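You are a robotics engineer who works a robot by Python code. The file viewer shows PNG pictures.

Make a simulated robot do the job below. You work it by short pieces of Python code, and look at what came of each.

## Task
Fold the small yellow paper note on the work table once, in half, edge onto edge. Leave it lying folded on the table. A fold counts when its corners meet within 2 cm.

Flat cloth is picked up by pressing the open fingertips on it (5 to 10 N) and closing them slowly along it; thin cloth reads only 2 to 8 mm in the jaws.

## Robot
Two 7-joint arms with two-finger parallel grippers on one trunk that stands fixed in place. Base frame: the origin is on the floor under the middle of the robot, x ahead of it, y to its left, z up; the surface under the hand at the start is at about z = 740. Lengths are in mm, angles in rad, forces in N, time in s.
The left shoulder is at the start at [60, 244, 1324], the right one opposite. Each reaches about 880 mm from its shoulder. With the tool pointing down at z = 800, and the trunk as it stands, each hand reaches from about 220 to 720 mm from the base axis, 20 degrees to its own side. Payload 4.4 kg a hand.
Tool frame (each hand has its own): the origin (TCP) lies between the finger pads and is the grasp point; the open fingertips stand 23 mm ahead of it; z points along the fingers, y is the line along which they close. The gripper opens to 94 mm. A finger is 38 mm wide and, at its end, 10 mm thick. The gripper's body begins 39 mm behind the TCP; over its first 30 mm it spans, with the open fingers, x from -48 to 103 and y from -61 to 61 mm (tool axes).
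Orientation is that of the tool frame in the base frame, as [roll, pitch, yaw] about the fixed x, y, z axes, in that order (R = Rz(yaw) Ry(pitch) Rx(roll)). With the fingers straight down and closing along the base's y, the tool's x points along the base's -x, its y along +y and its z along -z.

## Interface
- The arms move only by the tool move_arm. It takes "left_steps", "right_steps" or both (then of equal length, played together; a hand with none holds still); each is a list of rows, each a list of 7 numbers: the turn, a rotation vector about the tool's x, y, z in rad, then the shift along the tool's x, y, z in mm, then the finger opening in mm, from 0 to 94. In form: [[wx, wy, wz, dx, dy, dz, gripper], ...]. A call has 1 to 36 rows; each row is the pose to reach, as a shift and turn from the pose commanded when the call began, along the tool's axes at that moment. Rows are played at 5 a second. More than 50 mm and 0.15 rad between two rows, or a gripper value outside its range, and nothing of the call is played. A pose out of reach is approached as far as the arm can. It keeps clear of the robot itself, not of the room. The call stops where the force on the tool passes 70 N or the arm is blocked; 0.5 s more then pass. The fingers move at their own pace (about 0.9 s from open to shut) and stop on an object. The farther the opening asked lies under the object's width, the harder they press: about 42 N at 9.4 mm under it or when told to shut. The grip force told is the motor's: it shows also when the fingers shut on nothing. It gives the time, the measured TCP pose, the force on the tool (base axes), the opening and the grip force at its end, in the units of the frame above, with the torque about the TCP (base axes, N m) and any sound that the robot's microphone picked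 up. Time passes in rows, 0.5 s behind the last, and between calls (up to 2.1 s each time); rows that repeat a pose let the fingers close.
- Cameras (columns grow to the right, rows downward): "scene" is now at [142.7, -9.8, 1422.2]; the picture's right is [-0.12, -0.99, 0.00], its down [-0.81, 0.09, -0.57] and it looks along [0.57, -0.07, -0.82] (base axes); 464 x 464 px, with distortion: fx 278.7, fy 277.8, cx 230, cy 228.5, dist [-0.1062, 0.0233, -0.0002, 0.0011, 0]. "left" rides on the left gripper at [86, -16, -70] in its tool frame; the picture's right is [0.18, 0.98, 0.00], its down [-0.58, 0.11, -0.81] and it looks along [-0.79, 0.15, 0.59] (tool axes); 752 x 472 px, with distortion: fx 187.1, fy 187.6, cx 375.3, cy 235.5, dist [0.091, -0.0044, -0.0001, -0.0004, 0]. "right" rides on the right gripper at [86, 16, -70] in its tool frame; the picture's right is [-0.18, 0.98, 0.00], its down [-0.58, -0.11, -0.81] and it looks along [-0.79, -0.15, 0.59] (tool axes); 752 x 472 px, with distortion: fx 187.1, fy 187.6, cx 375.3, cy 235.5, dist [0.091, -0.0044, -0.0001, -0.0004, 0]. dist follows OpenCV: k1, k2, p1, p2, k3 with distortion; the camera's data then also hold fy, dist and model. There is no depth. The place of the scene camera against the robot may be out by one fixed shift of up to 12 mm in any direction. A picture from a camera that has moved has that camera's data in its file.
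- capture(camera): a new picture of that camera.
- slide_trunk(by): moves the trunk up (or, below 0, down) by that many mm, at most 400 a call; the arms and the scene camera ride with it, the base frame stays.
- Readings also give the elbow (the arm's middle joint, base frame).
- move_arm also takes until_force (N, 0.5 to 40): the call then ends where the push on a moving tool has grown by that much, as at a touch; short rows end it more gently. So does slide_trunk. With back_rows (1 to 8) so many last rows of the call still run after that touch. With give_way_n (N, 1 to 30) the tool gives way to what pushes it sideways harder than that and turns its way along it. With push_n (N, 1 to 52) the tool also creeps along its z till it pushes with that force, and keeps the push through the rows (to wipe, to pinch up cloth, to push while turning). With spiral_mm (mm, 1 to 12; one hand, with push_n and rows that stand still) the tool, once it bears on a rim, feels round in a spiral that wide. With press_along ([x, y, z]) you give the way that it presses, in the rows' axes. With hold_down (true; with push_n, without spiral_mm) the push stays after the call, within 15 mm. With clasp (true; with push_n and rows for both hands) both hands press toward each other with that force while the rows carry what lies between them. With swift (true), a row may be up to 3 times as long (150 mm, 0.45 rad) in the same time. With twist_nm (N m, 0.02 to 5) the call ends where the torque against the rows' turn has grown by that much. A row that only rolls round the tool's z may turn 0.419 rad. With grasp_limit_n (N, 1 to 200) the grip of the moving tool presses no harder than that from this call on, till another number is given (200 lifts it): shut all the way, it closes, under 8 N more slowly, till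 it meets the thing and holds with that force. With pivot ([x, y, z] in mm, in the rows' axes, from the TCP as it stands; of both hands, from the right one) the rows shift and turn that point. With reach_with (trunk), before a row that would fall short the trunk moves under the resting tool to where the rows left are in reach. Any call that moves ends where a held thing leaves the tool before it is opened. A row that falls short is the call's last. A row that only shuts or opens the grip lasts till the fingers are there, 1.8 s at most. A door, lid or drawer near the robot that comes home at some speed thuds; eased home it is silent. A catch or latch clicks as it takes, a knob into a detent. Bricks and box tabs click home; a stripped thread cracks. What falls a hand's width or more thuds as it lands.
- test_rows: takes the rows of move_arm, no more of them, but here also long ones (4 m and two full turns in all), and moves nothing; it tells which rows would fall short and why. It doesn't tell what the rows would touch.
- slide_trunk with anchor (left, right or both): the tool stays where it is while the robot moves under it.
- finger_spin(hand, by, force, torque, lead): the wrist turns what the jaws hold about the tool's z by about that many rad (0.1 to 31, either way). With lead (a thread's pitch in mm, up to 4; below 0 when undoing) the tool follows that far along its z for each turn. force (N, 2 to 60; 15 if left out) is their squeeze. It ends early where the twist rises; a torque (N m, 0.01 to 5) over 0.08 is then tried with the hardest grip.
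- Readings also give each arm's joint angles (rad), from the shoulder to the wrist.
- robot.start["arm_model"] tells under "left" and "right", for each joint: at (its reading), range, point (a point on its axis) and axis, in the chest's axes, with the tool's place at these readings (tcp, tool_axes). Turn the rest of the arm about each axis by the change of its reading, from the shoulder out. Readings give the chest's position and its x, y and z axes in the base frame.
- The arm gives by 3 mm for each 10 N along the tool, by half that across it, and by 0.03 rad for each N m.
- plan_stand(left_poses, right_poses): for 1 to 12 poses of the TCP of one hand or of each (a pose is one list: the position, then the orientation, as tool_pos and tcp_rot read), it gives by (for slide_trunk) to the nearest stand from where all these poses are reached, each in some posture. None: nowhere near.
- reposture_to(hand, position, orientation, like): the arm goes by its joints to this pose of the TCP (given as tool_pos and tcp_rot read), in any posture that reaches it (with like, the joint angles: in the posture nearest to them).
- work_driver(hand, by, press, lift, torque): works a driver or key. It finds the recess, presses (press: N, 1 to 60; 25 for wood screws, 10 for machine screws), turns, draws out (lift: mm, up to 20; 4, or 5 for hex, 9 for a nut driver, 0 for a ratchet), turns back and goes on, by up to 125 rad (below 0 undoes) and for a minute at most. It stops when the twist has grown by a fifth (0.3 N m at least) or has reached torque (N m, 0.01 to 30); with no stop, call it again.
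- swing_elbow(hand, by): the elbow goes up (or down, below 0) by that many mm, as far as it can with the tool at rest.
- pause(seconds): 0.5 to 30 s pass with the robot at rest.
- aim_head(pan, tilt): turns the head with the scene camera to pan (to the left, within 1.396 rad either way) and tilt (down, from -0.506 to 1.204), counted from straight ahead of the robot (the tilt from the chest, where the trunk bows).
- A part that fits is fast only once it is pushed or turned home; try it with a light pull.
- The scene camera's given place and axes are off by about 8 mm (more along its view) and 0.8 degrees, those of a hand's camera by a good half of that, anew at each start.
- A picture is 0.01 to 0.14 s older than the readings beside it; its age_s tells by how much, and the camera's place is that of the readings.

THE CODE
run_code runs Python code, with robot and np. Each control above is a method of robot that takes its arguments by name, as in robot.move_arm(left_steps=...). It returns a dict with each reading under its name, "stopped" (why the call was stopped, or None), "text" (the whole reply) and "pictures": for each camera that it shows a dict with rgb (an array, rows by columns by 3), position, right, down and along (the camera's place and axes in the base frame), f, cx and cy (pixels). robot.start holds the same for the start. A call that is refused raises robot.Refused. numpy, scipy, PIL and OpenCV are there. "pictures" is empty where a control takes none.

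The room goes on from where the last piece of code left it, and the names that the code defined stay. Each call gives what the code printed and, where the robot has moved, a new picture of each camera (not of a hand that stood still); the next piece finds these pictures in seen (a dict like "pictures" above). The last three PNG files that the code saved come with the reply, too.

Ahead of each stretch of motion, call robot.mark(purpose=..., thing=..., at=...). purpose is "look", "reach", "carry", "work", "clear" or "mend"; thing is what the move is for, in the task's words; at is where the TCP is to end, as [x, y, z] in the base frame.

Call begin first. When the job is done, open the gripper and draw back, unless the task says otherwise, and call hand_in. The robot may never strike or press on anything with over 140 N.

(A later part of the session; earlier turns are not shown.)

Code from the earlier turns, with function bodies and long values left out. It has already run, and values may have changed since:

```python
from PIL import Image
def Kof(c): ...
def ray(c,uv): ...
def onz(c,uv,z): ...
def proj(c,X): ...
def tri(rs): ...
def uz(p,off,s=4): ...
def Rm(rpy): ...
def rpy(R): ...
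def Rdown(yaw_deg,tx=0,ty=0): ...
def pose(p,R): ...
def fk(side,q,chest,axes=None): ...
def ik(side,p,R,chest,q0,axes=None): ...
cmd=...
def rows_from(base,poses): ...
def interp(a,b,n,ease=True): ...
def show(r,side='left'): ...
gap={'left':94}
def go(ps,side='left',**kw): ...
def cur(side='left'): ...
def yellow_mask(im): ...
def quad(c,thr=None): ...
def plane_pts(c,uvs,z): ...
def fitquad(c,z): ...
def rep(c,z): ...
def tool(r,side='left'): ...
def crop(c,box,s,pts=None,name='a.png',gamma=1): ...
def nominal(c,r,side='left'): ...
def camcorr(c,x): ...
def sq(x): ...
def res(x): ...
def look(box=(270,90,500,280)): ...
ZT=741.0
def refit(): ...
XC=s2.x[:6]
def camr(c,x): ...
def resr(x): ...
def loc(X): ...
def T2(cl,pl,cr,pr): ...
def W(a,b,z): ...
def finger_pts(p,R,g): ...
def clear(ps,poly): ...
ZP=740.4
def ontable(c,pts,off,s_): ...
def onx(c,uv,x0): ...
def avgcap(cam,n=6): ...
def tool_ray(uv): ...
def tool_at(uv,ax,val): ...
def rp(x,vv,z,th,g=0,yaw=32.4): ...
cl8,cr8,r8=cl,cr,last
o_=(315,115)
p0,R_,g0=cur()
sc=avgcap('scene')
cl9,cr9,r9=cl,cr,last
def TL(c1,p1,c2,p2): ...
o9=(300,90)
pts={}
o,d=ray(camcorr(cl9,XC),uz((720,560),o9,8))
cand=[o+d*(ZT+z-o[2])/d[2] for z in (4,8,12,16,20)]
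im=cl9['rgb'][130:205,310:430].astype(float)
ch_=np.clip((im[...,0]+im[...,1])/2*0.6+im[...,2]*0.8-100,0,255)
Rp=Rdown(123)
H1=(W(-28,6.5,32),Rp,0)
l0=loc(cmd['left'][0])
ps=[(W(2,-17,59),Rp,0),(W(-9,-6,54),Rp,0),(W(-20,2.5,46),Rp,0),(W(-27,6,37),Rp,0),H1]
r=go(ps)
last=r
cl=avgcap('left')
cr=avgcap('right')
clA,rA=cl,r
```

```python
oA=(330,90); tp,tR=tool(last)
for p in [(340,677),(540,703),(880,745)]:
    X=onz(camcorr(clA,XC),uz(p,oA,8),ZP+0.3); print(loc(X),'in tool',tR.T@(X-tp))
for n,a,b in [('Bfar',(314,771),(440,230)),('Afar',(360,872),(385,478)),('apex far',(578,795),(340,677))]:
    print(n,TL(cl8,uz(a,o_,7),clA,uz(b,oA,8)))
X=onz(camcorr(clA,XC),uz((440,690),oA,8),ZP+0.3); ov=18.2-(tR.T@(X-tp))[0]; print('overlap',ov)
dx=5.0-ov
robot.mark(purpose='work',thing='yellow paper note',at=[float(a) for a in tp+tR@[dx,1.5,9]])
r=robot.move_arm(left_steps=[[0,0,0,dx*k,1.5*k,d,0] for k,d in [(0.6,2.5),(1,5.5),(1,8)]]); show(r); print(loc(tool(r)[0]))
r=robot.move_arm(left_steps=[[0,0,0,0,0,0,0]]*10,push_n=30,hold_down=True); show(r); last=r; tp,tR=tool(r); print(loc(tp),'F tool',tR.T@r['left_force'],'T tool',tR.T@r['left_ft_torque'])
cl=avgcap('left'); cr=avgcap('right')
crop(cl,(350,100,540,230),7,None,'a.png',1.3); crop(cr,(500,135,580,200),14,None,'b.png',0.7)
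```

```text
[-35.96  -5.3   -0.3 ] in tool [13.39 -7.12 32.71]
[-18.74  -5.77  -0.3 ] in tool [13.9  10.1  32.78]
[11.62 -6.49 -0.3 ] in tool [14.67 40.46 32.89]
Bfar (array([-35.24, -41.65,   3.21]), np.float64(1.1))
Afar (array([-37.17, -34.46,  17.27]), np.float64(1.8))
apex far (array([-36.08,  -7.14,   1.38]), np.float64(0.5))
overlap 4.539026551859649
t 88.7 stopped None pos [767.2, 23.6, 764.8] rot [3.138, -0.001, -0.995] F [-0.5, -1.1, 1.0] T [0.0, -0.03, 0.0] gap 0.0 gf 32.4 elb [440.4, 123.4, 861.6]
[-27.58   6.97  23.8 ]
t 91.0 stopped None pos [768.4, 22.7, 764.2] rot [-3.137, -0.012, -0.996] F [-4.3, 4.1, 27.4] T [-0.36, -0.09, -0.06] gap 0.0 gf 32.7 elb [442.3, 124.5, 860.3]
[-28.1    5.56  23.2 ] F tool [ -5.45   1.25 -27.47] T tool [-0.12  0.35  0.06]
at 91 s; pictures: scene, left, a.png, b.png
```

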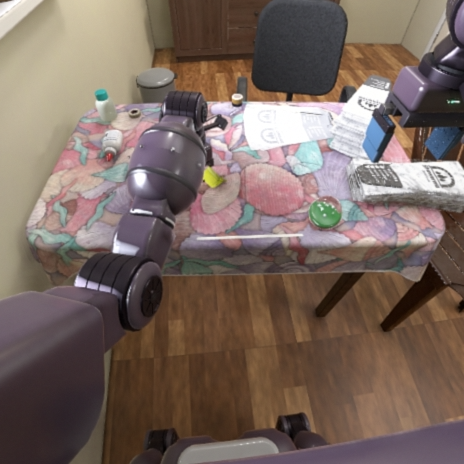

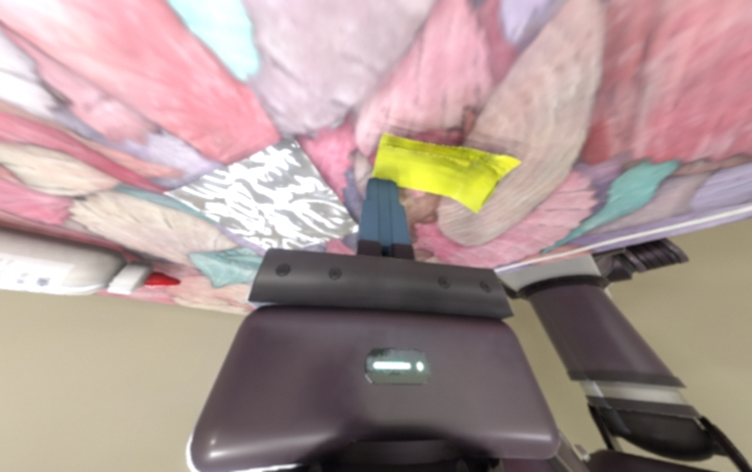

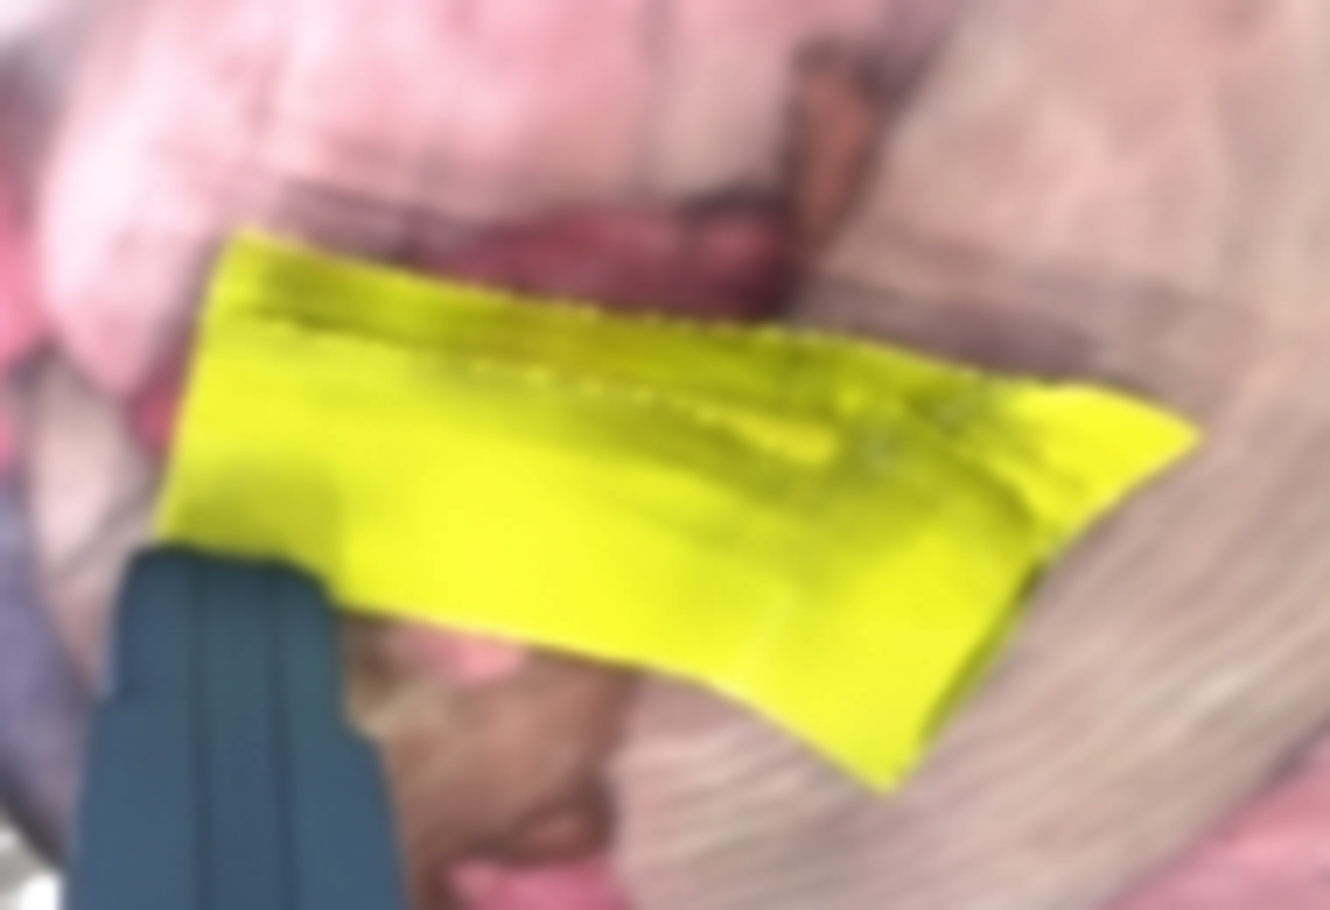

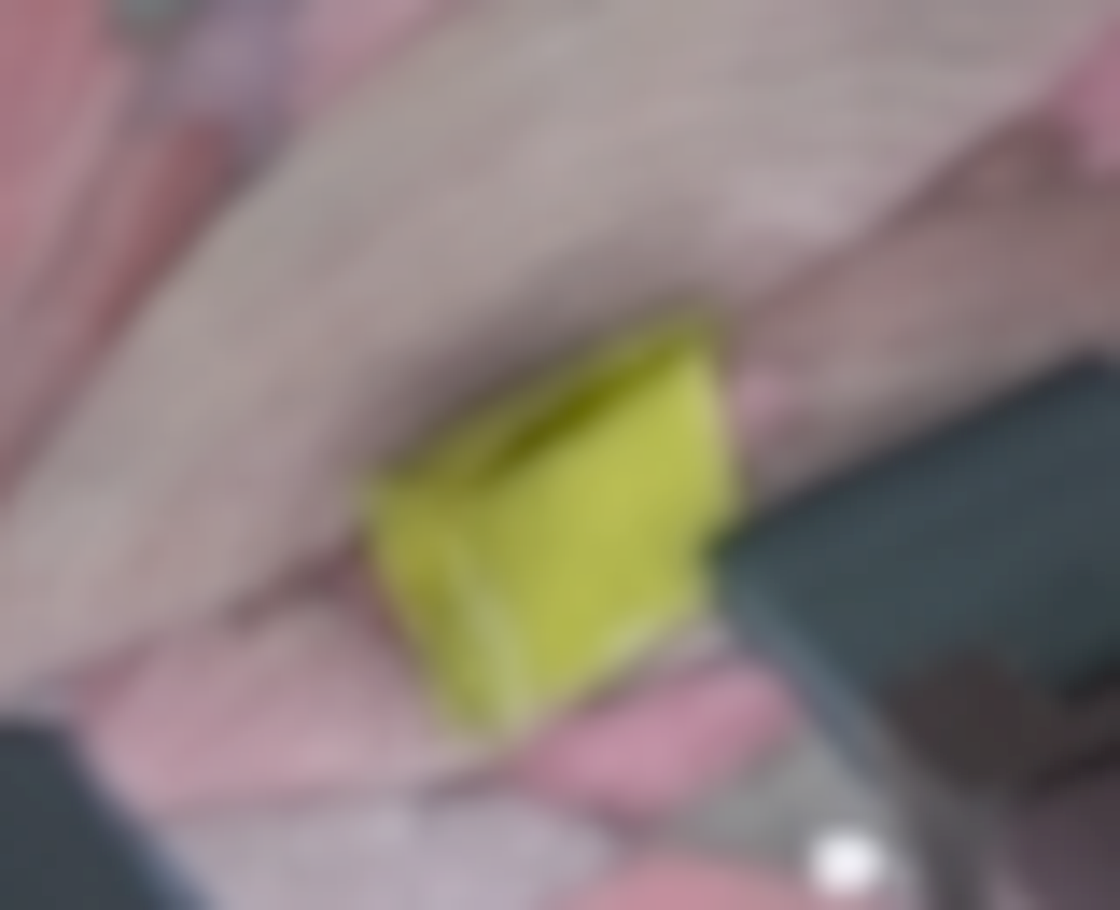

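```python
r=robot.pause(seconds=3); show(r)
robot.mark(purpose='clear',thing='yellow paper note',at=[767.7,24,773])
r=robot.move_arm(left_steps=[[0,0,0,0,0,-d,0] for d in (6,13,19)]); show(r); last=r; print(loc(tool(r)[0]))
cl=avgcap('left'); cr=avgcap('right'); clB,rB=cl,r
crop(cl,(350,100,540,230),7,None,'a.png',1.3); crop(cr,(500,135,580,200),14,None,'b.png',0.7)
crop(clA,(350,100,540,230),7,None,'c.png',1.3)
```

```text
t 94.0 stopped None pos [768.5, 22.6, 764.2] rot [-3.135, -0.015, -0.997] F [-4.2, 4.3, 28.8] T [-0.37, -0.05, -0.07] gap 0.0 gf 32.2 elb [442.3, 124.5, 860.3]
t 95.7 stopped None pos [767.4, 23.3, 766.8] rot [-3.141, 0.002, -0.995] F [1.0, 0.1, -0.3] T [0.04, -0.02, 0.07] gap 0.0 gf 32.5 elb [440.1, 123.2, 864.0]
[-27.59   6.61  25.8 ]
at 96 s; pictures: scene, a.png, b.png, c.png
```

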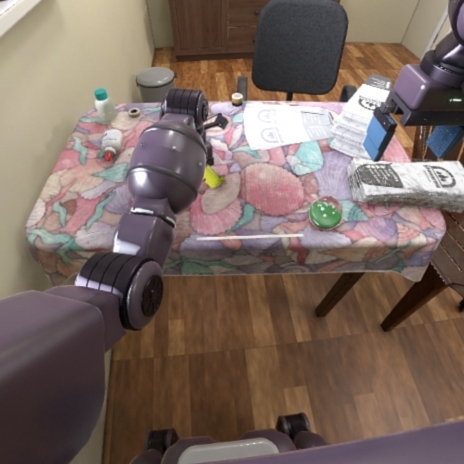

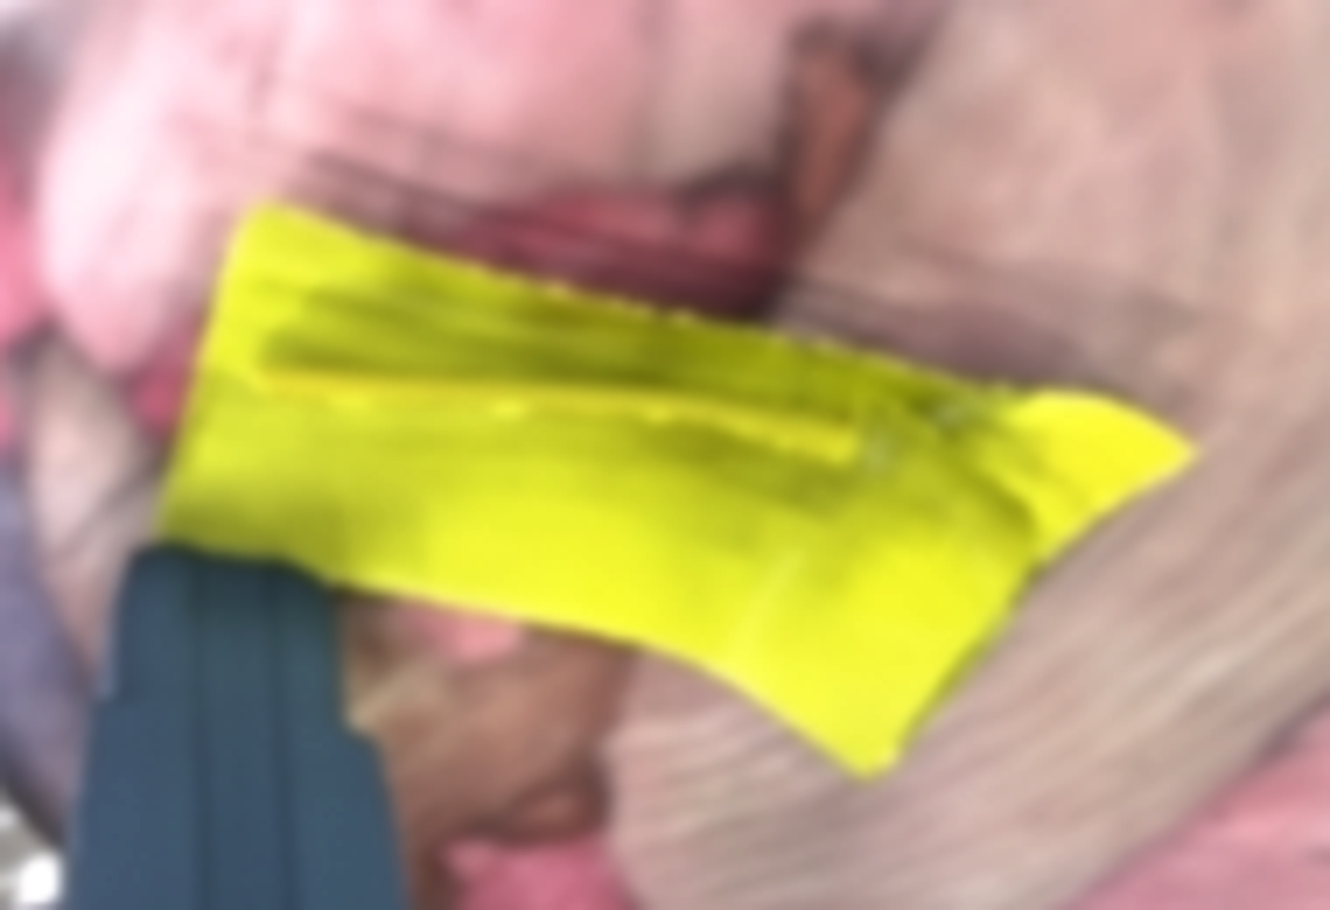

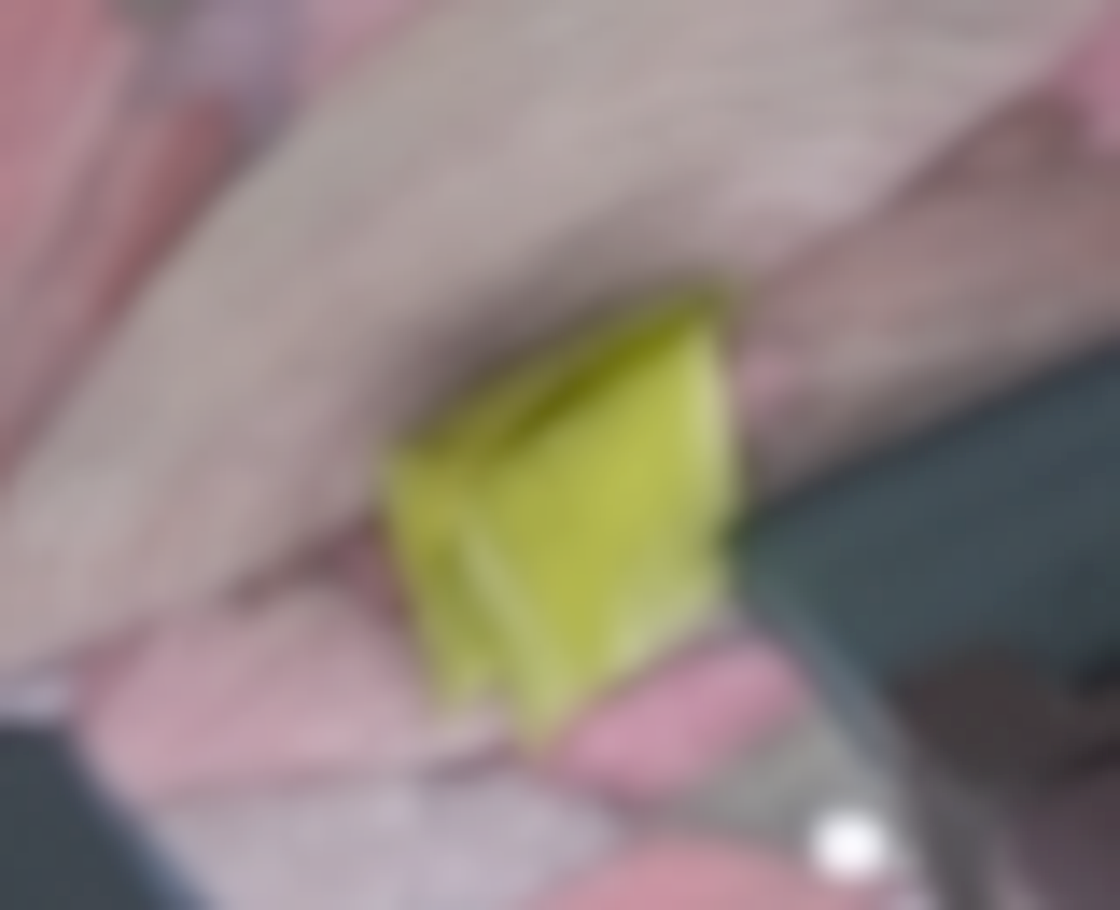

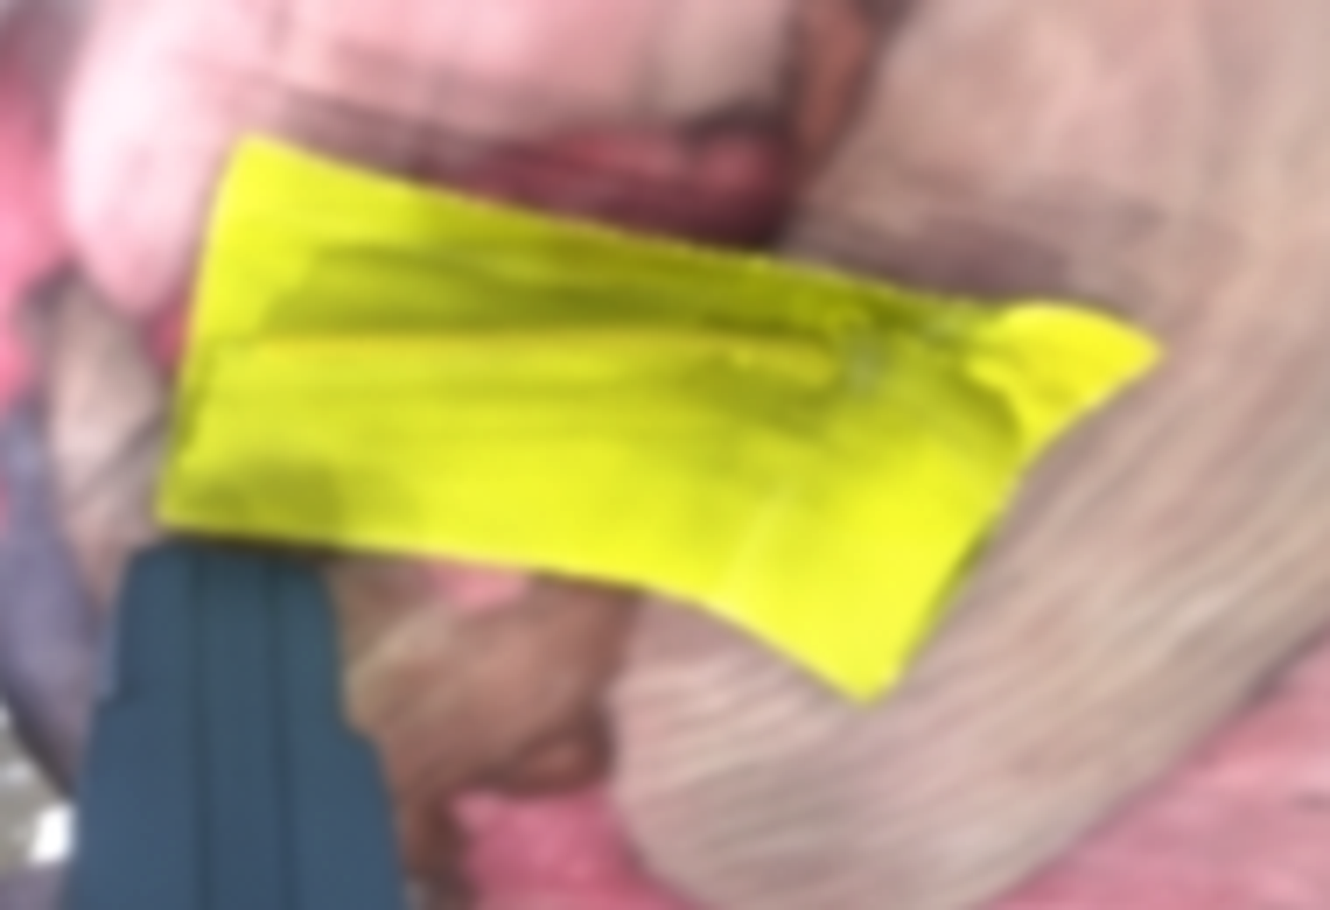

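```python
ob=(350,100); orr=(500,135)
crB=cr
for n,a,b in [('Bfar',(262,195),(443,718)),('Afar',(203,378),(540,768)),('Bnear',(1200,452),(385,450)),('apex near',(870,780),(735,280))]:
    pts[n]=T2(clB,uz(a,ob,7),crB,uz(b,orr,14)); print(n,pts[n])
print('far gap',np.linalg.norm(pts['Bfar'][0]-pts['Afar'][0]))
def far_section(c,pl,off,s_,xs=-36): return np.array([onx(c,uz(p,off,s_),xs) for p in pl])
def sphere_pt(c,uv,A,L):
    o,d=ray(camcorr(c,XC),uv); w=o-A; b=w@d; q=b*b-(w@w-L*L); return [loc(o+d*(-b+sg*np.sqrt(max(q,0)))) for sg in (-1,1)]
for nm,c_,pa,pb in [('before',clA,(200,345),(243,130)),('after',clB,(203,378),(262,195))]:
    A=W(-36,-6,0)
    a=sphere_pt(c_,uz(pa,ob,7),A,35.5)[0]; b=sphere_pt(c_,uz(pb,ob,7),A,36.3)
    print(nm,'A',a,'B',b)
crop(clB,(365,118,425,190),14,None,'a.png',1.8); crop(clA,(365,108,425,180),14,None,'b.png',1.8)
```

```text
Bfar (array([-32.92, -42.52,   2.58]), np.float64(2.2))
Afar (array([-35.88, -37.2 ,  15.97]), np.float64(2.6))
Bnear (array([ 35.92, -40.03,  12.69]), np.float64(1.7))
apex near (array([33.32, -7.29, 13.11]), np.float64(2.7))
far gap 14.701066274741637
before A [-37.72 -34.71  20.82] B [array([-35.93, -41.78,   6.13]), array([-31.8 , -27.55, -28.91])]
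after A [-36.72 -36.02  18.93] B [array([-33.72, -41.71,   6.11]), array([-28.83, -25.73, -29.61])]
at 96 s; pictures: a.png, b.png
```

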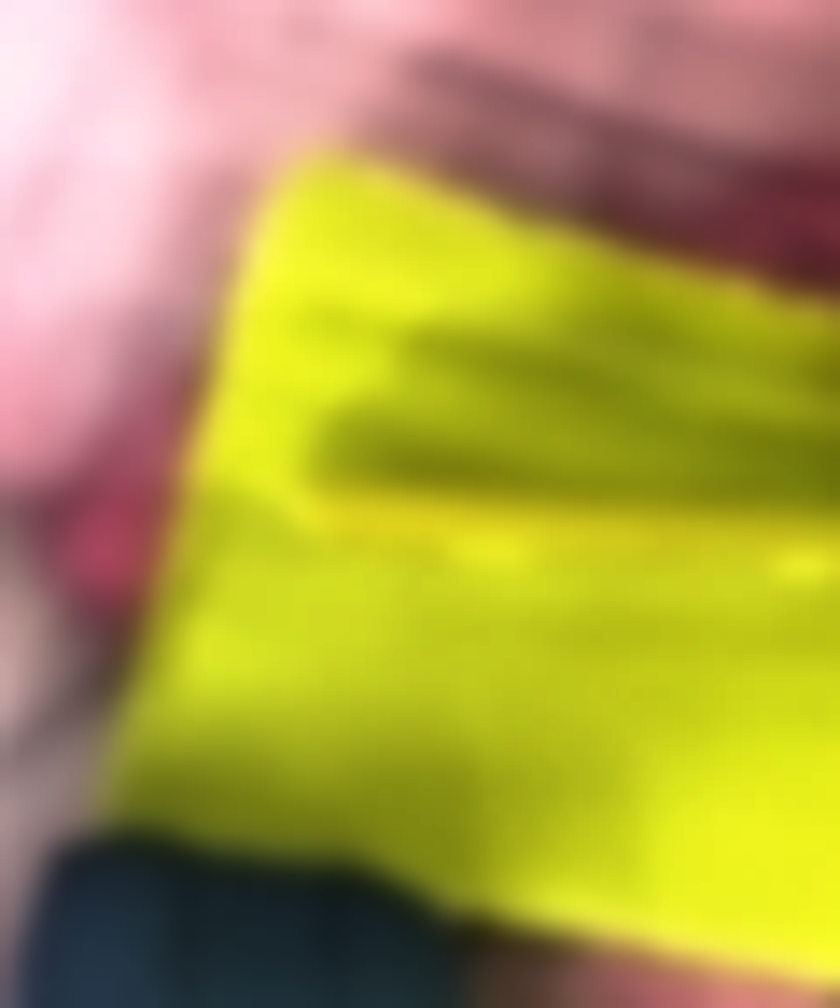

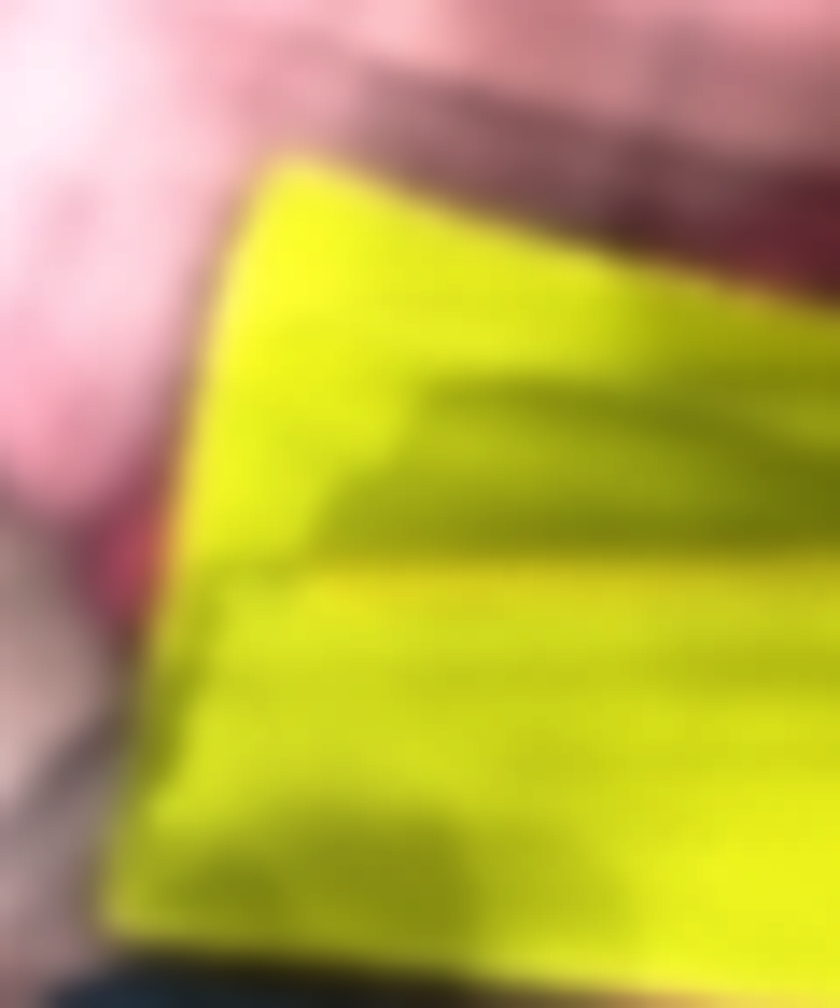

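```python
def press_at(x,vv,force=30,hold=12,lift=22,hop=7):
    global last
    cmd['left']=tool(last); gap['left']=0; l0=loc(cmd['left'][0])
    tgt=np.array([x,vv,24.5])
    ps=[(W(l0[0]+(x-l0[0])*k,l0[1]+(vv-l0[1])*k,z),Rp,0) for k,z in [(0.2,max(l0[2],24+hop)),(0.7,24+hop),(1,24+hop*0.6),(1,24.3)]]
    robot.mark(purpose='work',thing='yellow paper note',at=[float(a) for a in W(x,vv,23)])
    r=go(ps); print(loc(tool(r)[0]))
    r=robot.move_arm(left_steps=[[0,0,0,0,0,0,0]]*hold,push_n=force,hold_down=True); show(r)
    tp,tR=tool(r); print(loc(tp),'F tool',tR.T@r['left_force'],'T tool',tR.T@r['left_ft_torque'])
    c_=robot.capture(camera='left')['pictures']['left']; crop(c_,(290,100,520,230),6,None,'c.png',1.3)
    r=robot.move_arm(left_steps=[[0,0,0,0,0,-lift*k,0] for k in (0.35,0.7,1)]); show(r); last=r; print(loc(tool(r)[0]))
press_at(-10.5,6.3)
cl=avgcap('left'); cr=avgcap('right'); clC,crC=cl,cr
crop(cl,(310,100,500,230),7,None,'a.png',1.3); crop(cr,(500,135,580,200),14,None,'b.png',0.7)
```

```text
t 97.0 stopped None pos [752.9, 14.2, 765.0] rot [-3.141, 0.002, -0.997] F [0.3, -0.8, -0.1] T [0.01, 0.0, 0.01] gap 0.0 gf 32.8 elb [430.3, 116.2, 854.8]
[-10.47   6.9   24.  ]
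t 99.5 stopped None pos [752.3, 13.7, 764.8] rot [-3.136, -0.016, -0.996] F [-3.3, 4.5, 29.2] T [-0.37, -0.14, -0.02] gap 0.0 gf 32.4 elb [428.6, 116.3, 851.1]
[-9.69  6.81 23.8 ] F tool [ -5.1    0.16 -29.29] T tool [-0.08  0.39  0.02]
t 100.6 stopped None pos [753.8, 14.4, 772.8] rot [-3.139, 0.0, -0.994] F [-0.2, 0.4, -0.5] T [-0.03, -0.03, -0.01] gap 0.0 gf 32.8 elb [431.3, 117.2, 853.6]
[-11.33   6.58  31.8 ]
at 101 s; pictures: scene, left, c.png, a.png, b.png
```

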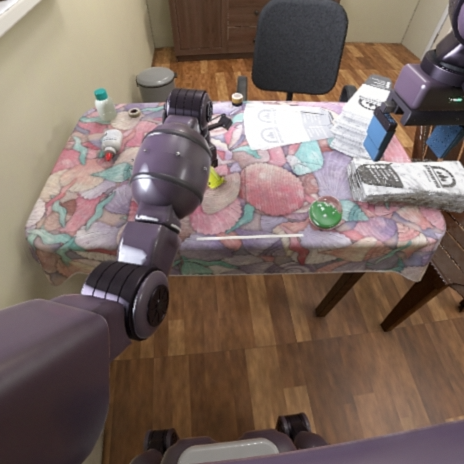

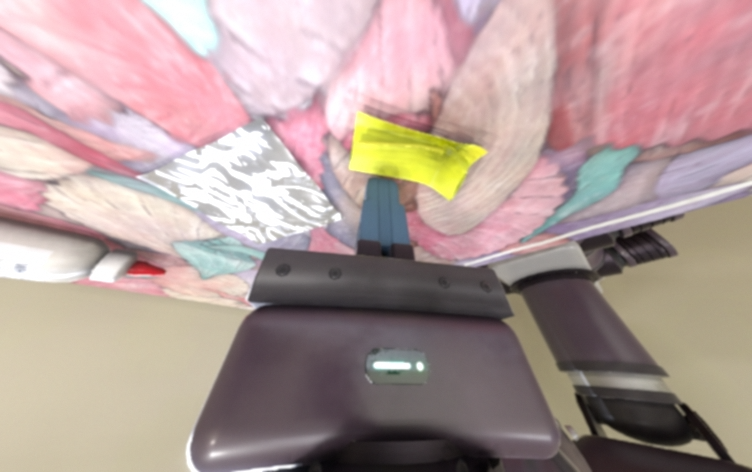

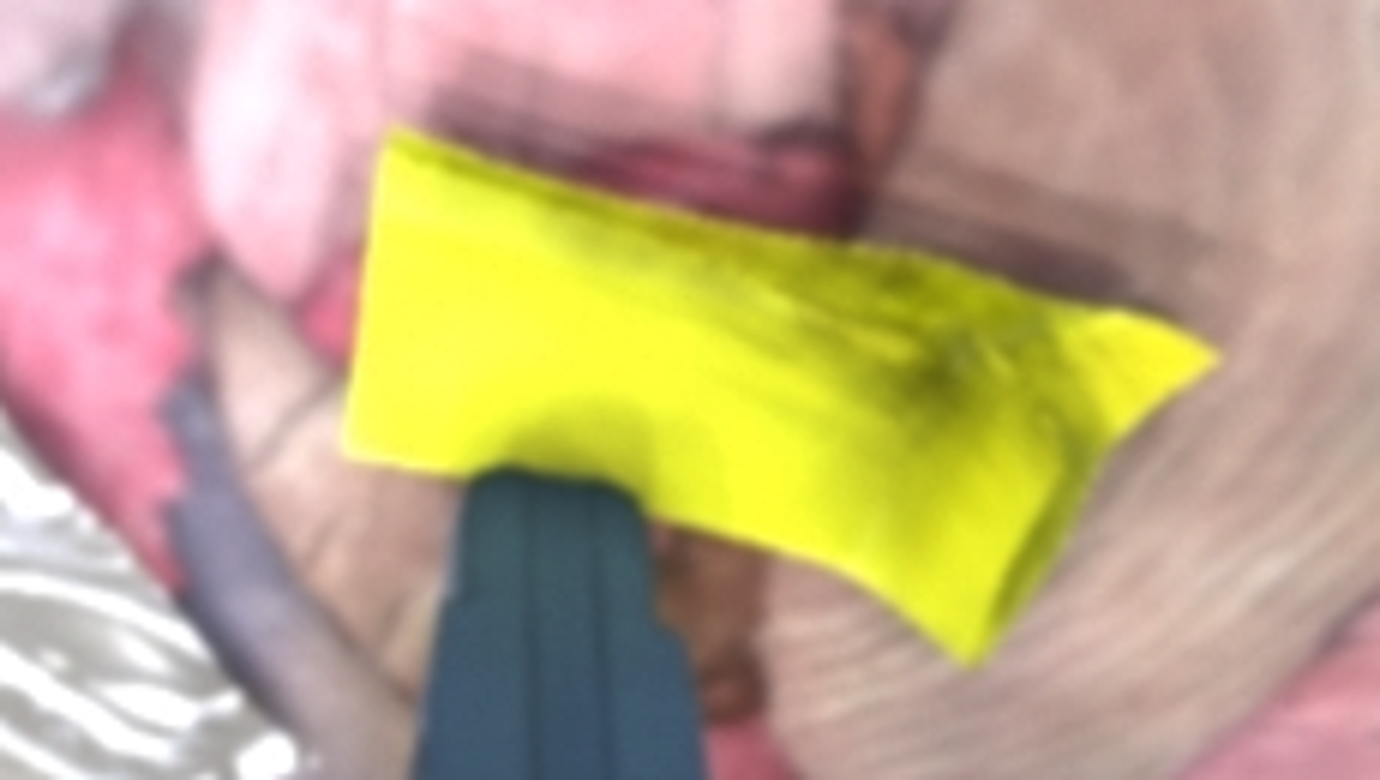

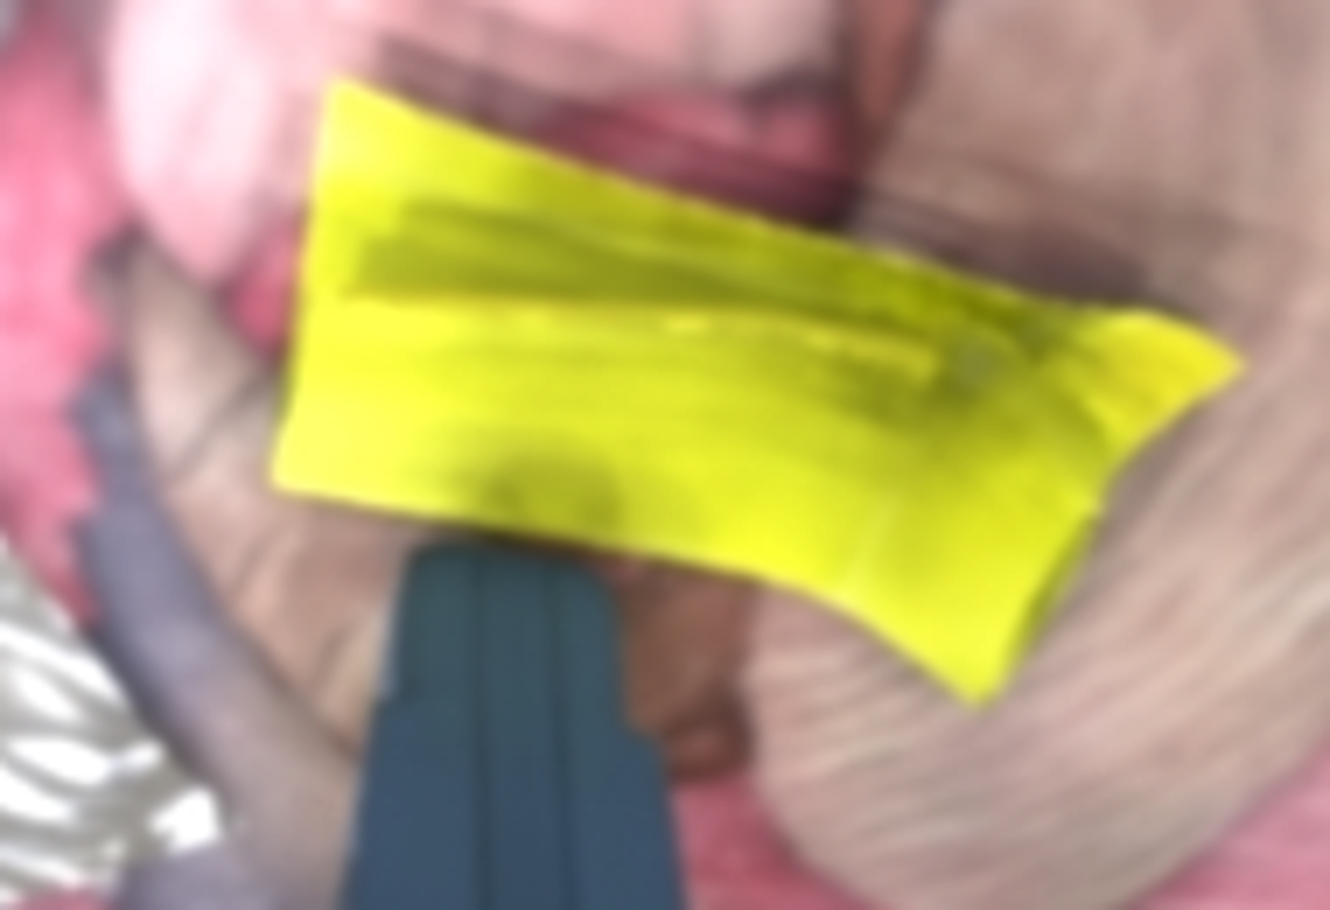

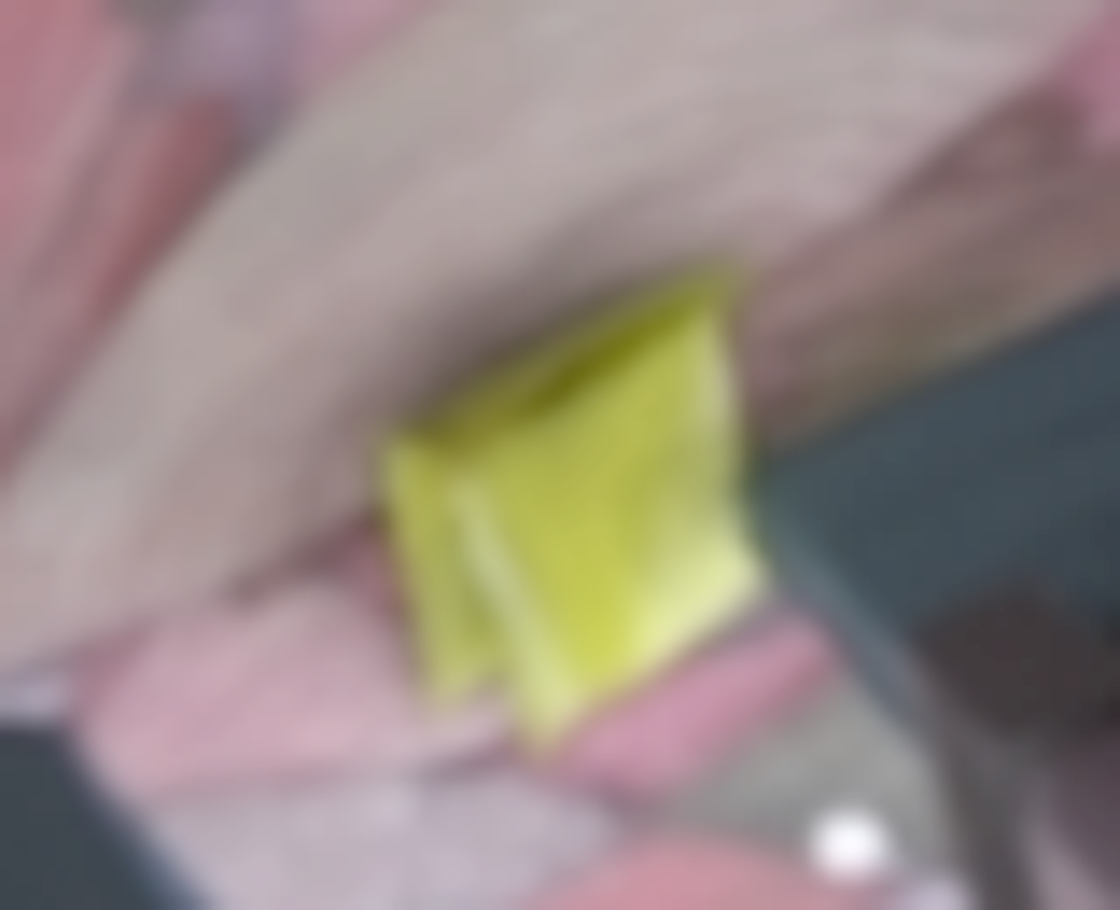

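```python
oc=(310,100)
for n,a,b in [('Bfar',(335,70),(430,715)),('Afar',(300,297),(540,765)),('apex far',(270,488),(772,592)),('Bnear',(1250,365),(383,435)),('apex near',(978,713),(745,262)),('Anear',(1112,455),(440,440))]:
    pts[n]=T2(clC,uz(a,oc,7),crC,uz(b,orr,14)); print(n,pts[n])
print('far gap',np.linalg.norm(pts['Bfar'][0]-pts['Afar'][0]),'near gap',np.linalg.norm(pts['Bnear'][0]-pts['Anear'][0]))
for k in ('Bfar','Afar'): print(k,'to apex',np.linalg.norm(pts[k][0]-pts['apex far'][0]))
im=clC['rgb'][105:205,340:495].astype(float)
g_=np.clip((im[...,0]+im[...,1]+im[...,2]*1.0-330)*1.0,0,255)
Image.fromarray(g_.astype(np.uint8)).resize((1395,900),Image.BICUBIC).save('a.png')
Image.fromarray(np.clip(im[...,2]*2.2-40,0,255).astype(np.uint8)).resize((1395,900),Image.BICUBIC).save('b.png')
```

```text
Bfar (array([-31.95, -43.79,   2.16]), np.float64(2.0))
Afar (array([-32.48, -37.51,  18.44]), np.float64(2.6))
apex far (array([-34.66, -10.83,   4.87]), np.float64(0.7))
Bnear (array([ 37.27, -39.65,  11.9 ]), np.float64(1.7))
apex near (array([34.61, -6.16, 12.85]), np.float64(2.6))
Anear (array([ 31.17, -33.71,  12.67]), np.float64(3.3))
far gap 17.45439949385872 near gap 8.551793440093563
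Bfar to apex 33.178099351968676
Afar to apex 30.011792473998003
at 101 s; pictures: a.png, b.png
```

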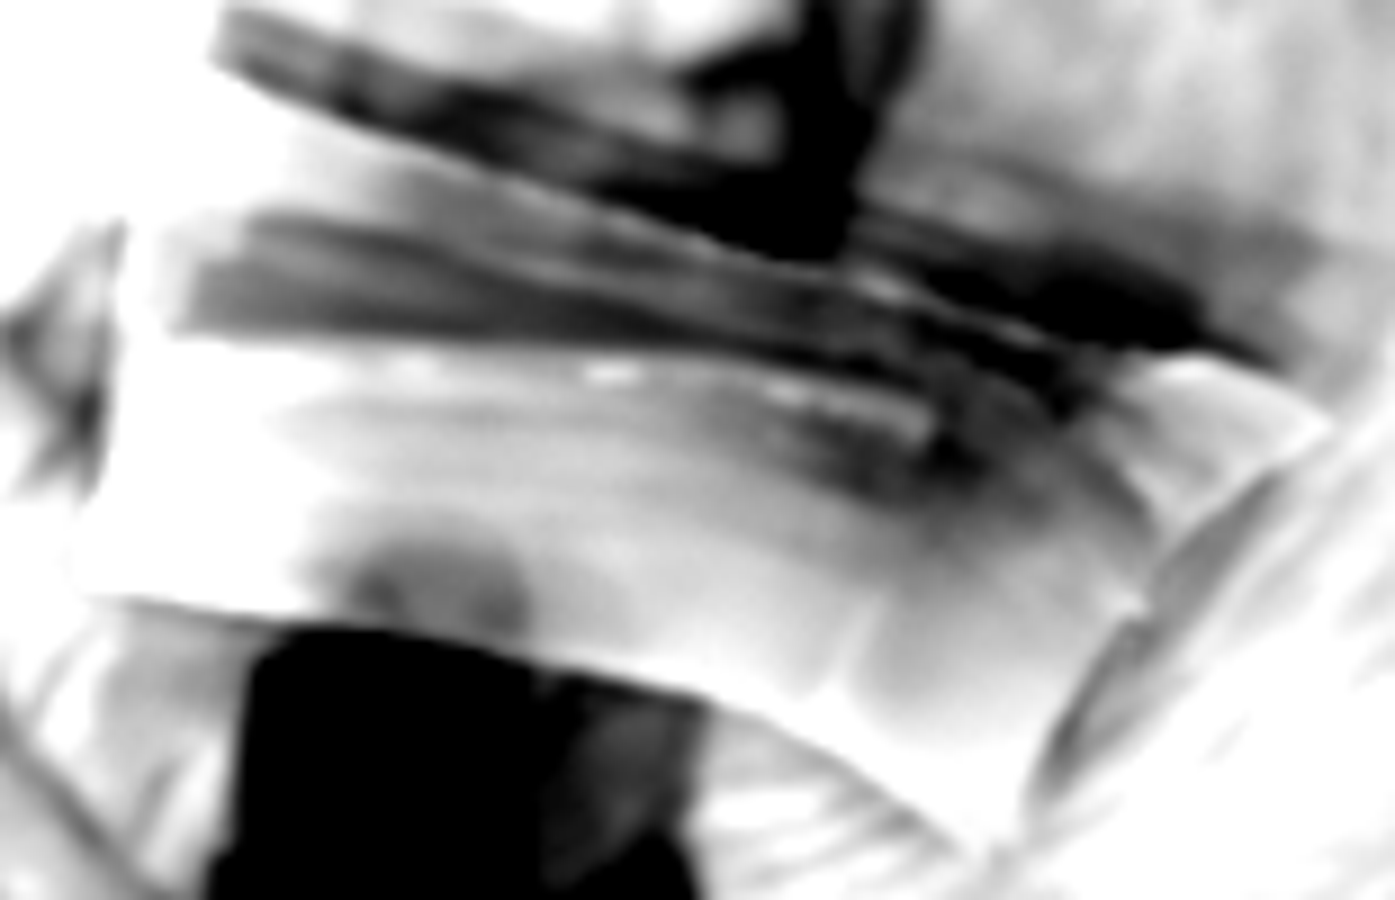

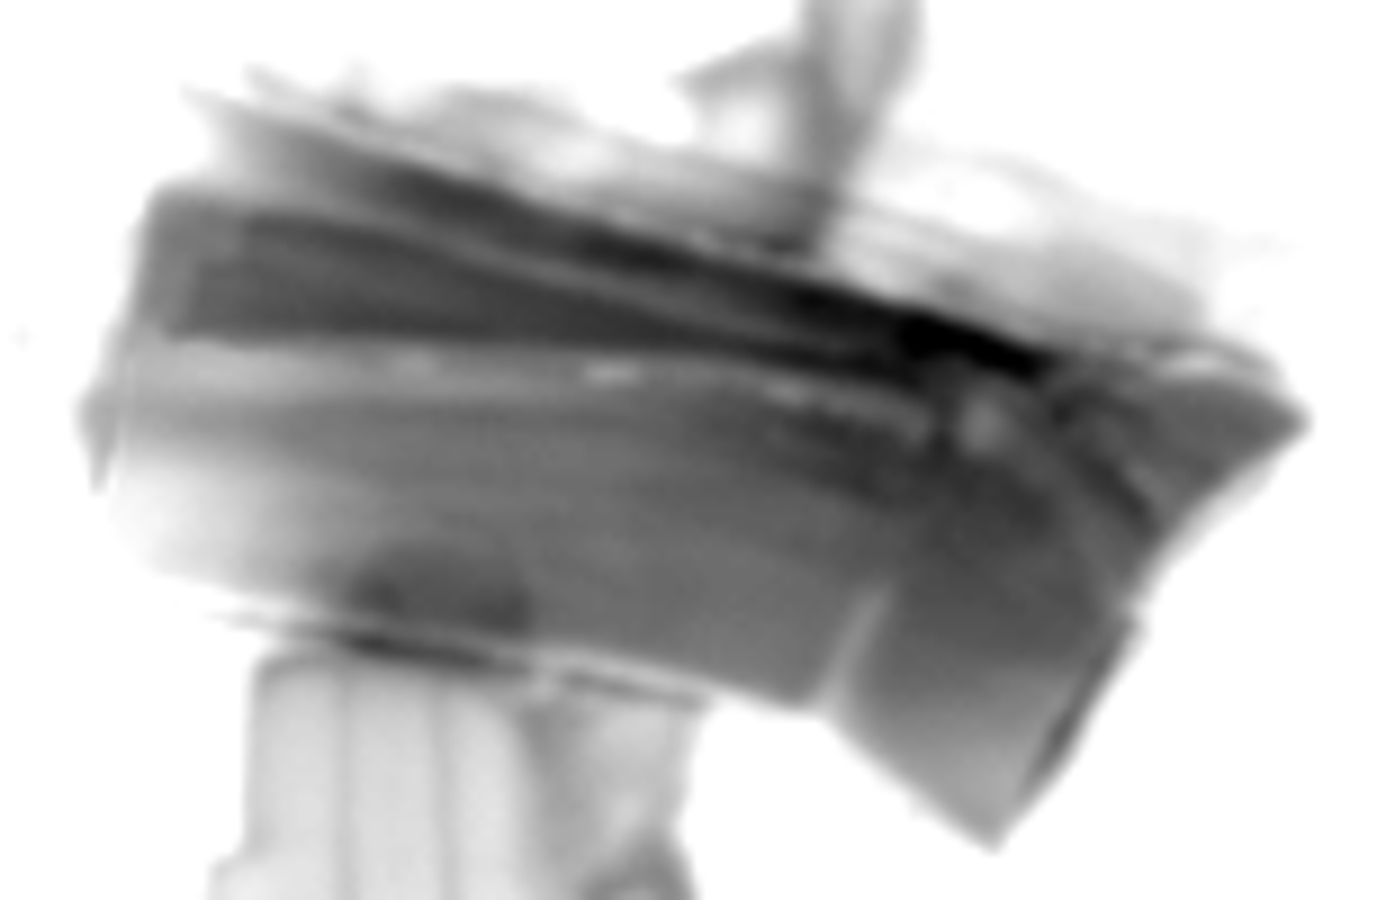

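```python
cmd['left']=tool(last); gap['left']=0; l0=loc(cmd['left'][0])
ps=[(W(l0[0],l0[1],l0[2]+8),Rp,0),(W(l0[0],l0[1],l0[2]+20),Rdown(121),0)]
ps+=interp(ps[-1],(W(-10,-5,66),Rdown(36),94),14)
ps=[(p+[0,0,4*np.sin(np.pi*min(1,max(0,(i-1)/14)))],R,min(94,g*1.15)) for i,(p,R,g) in enumerate(ps)]
print(robot.test_rows(left_steps=rows_from(cmd['left'],ps))['text'])
robot.mark(purpose='clear',thing='yellow paper note',at=[float(a) for a in ps[-1][0]])
r=go(ps); last=r; print(loc(tool(r)[0]))
clD=avgcap('left'); crD=avgcap('right')
crop(clD,(325,100,435,215),10,None,'a.png',1.4); crop(crD,(500,135,580,200),14,None,'b.png',0.7)
```

```text
every row is in reach
t 104.8 stopped None pos [759.8, 4.7, 809.2] rot [-3.14, -0.005, -2.515] F [0.6, 0.5, -0.2] T [-0.04, 0.0, 0.05] gap 93.5 gf 0.0 elb [467.7, 166.9, 873.3]
[-11.06  -4.82  68.2 ]
at 105 s; pictures: scene, left, a.png, b.png
```

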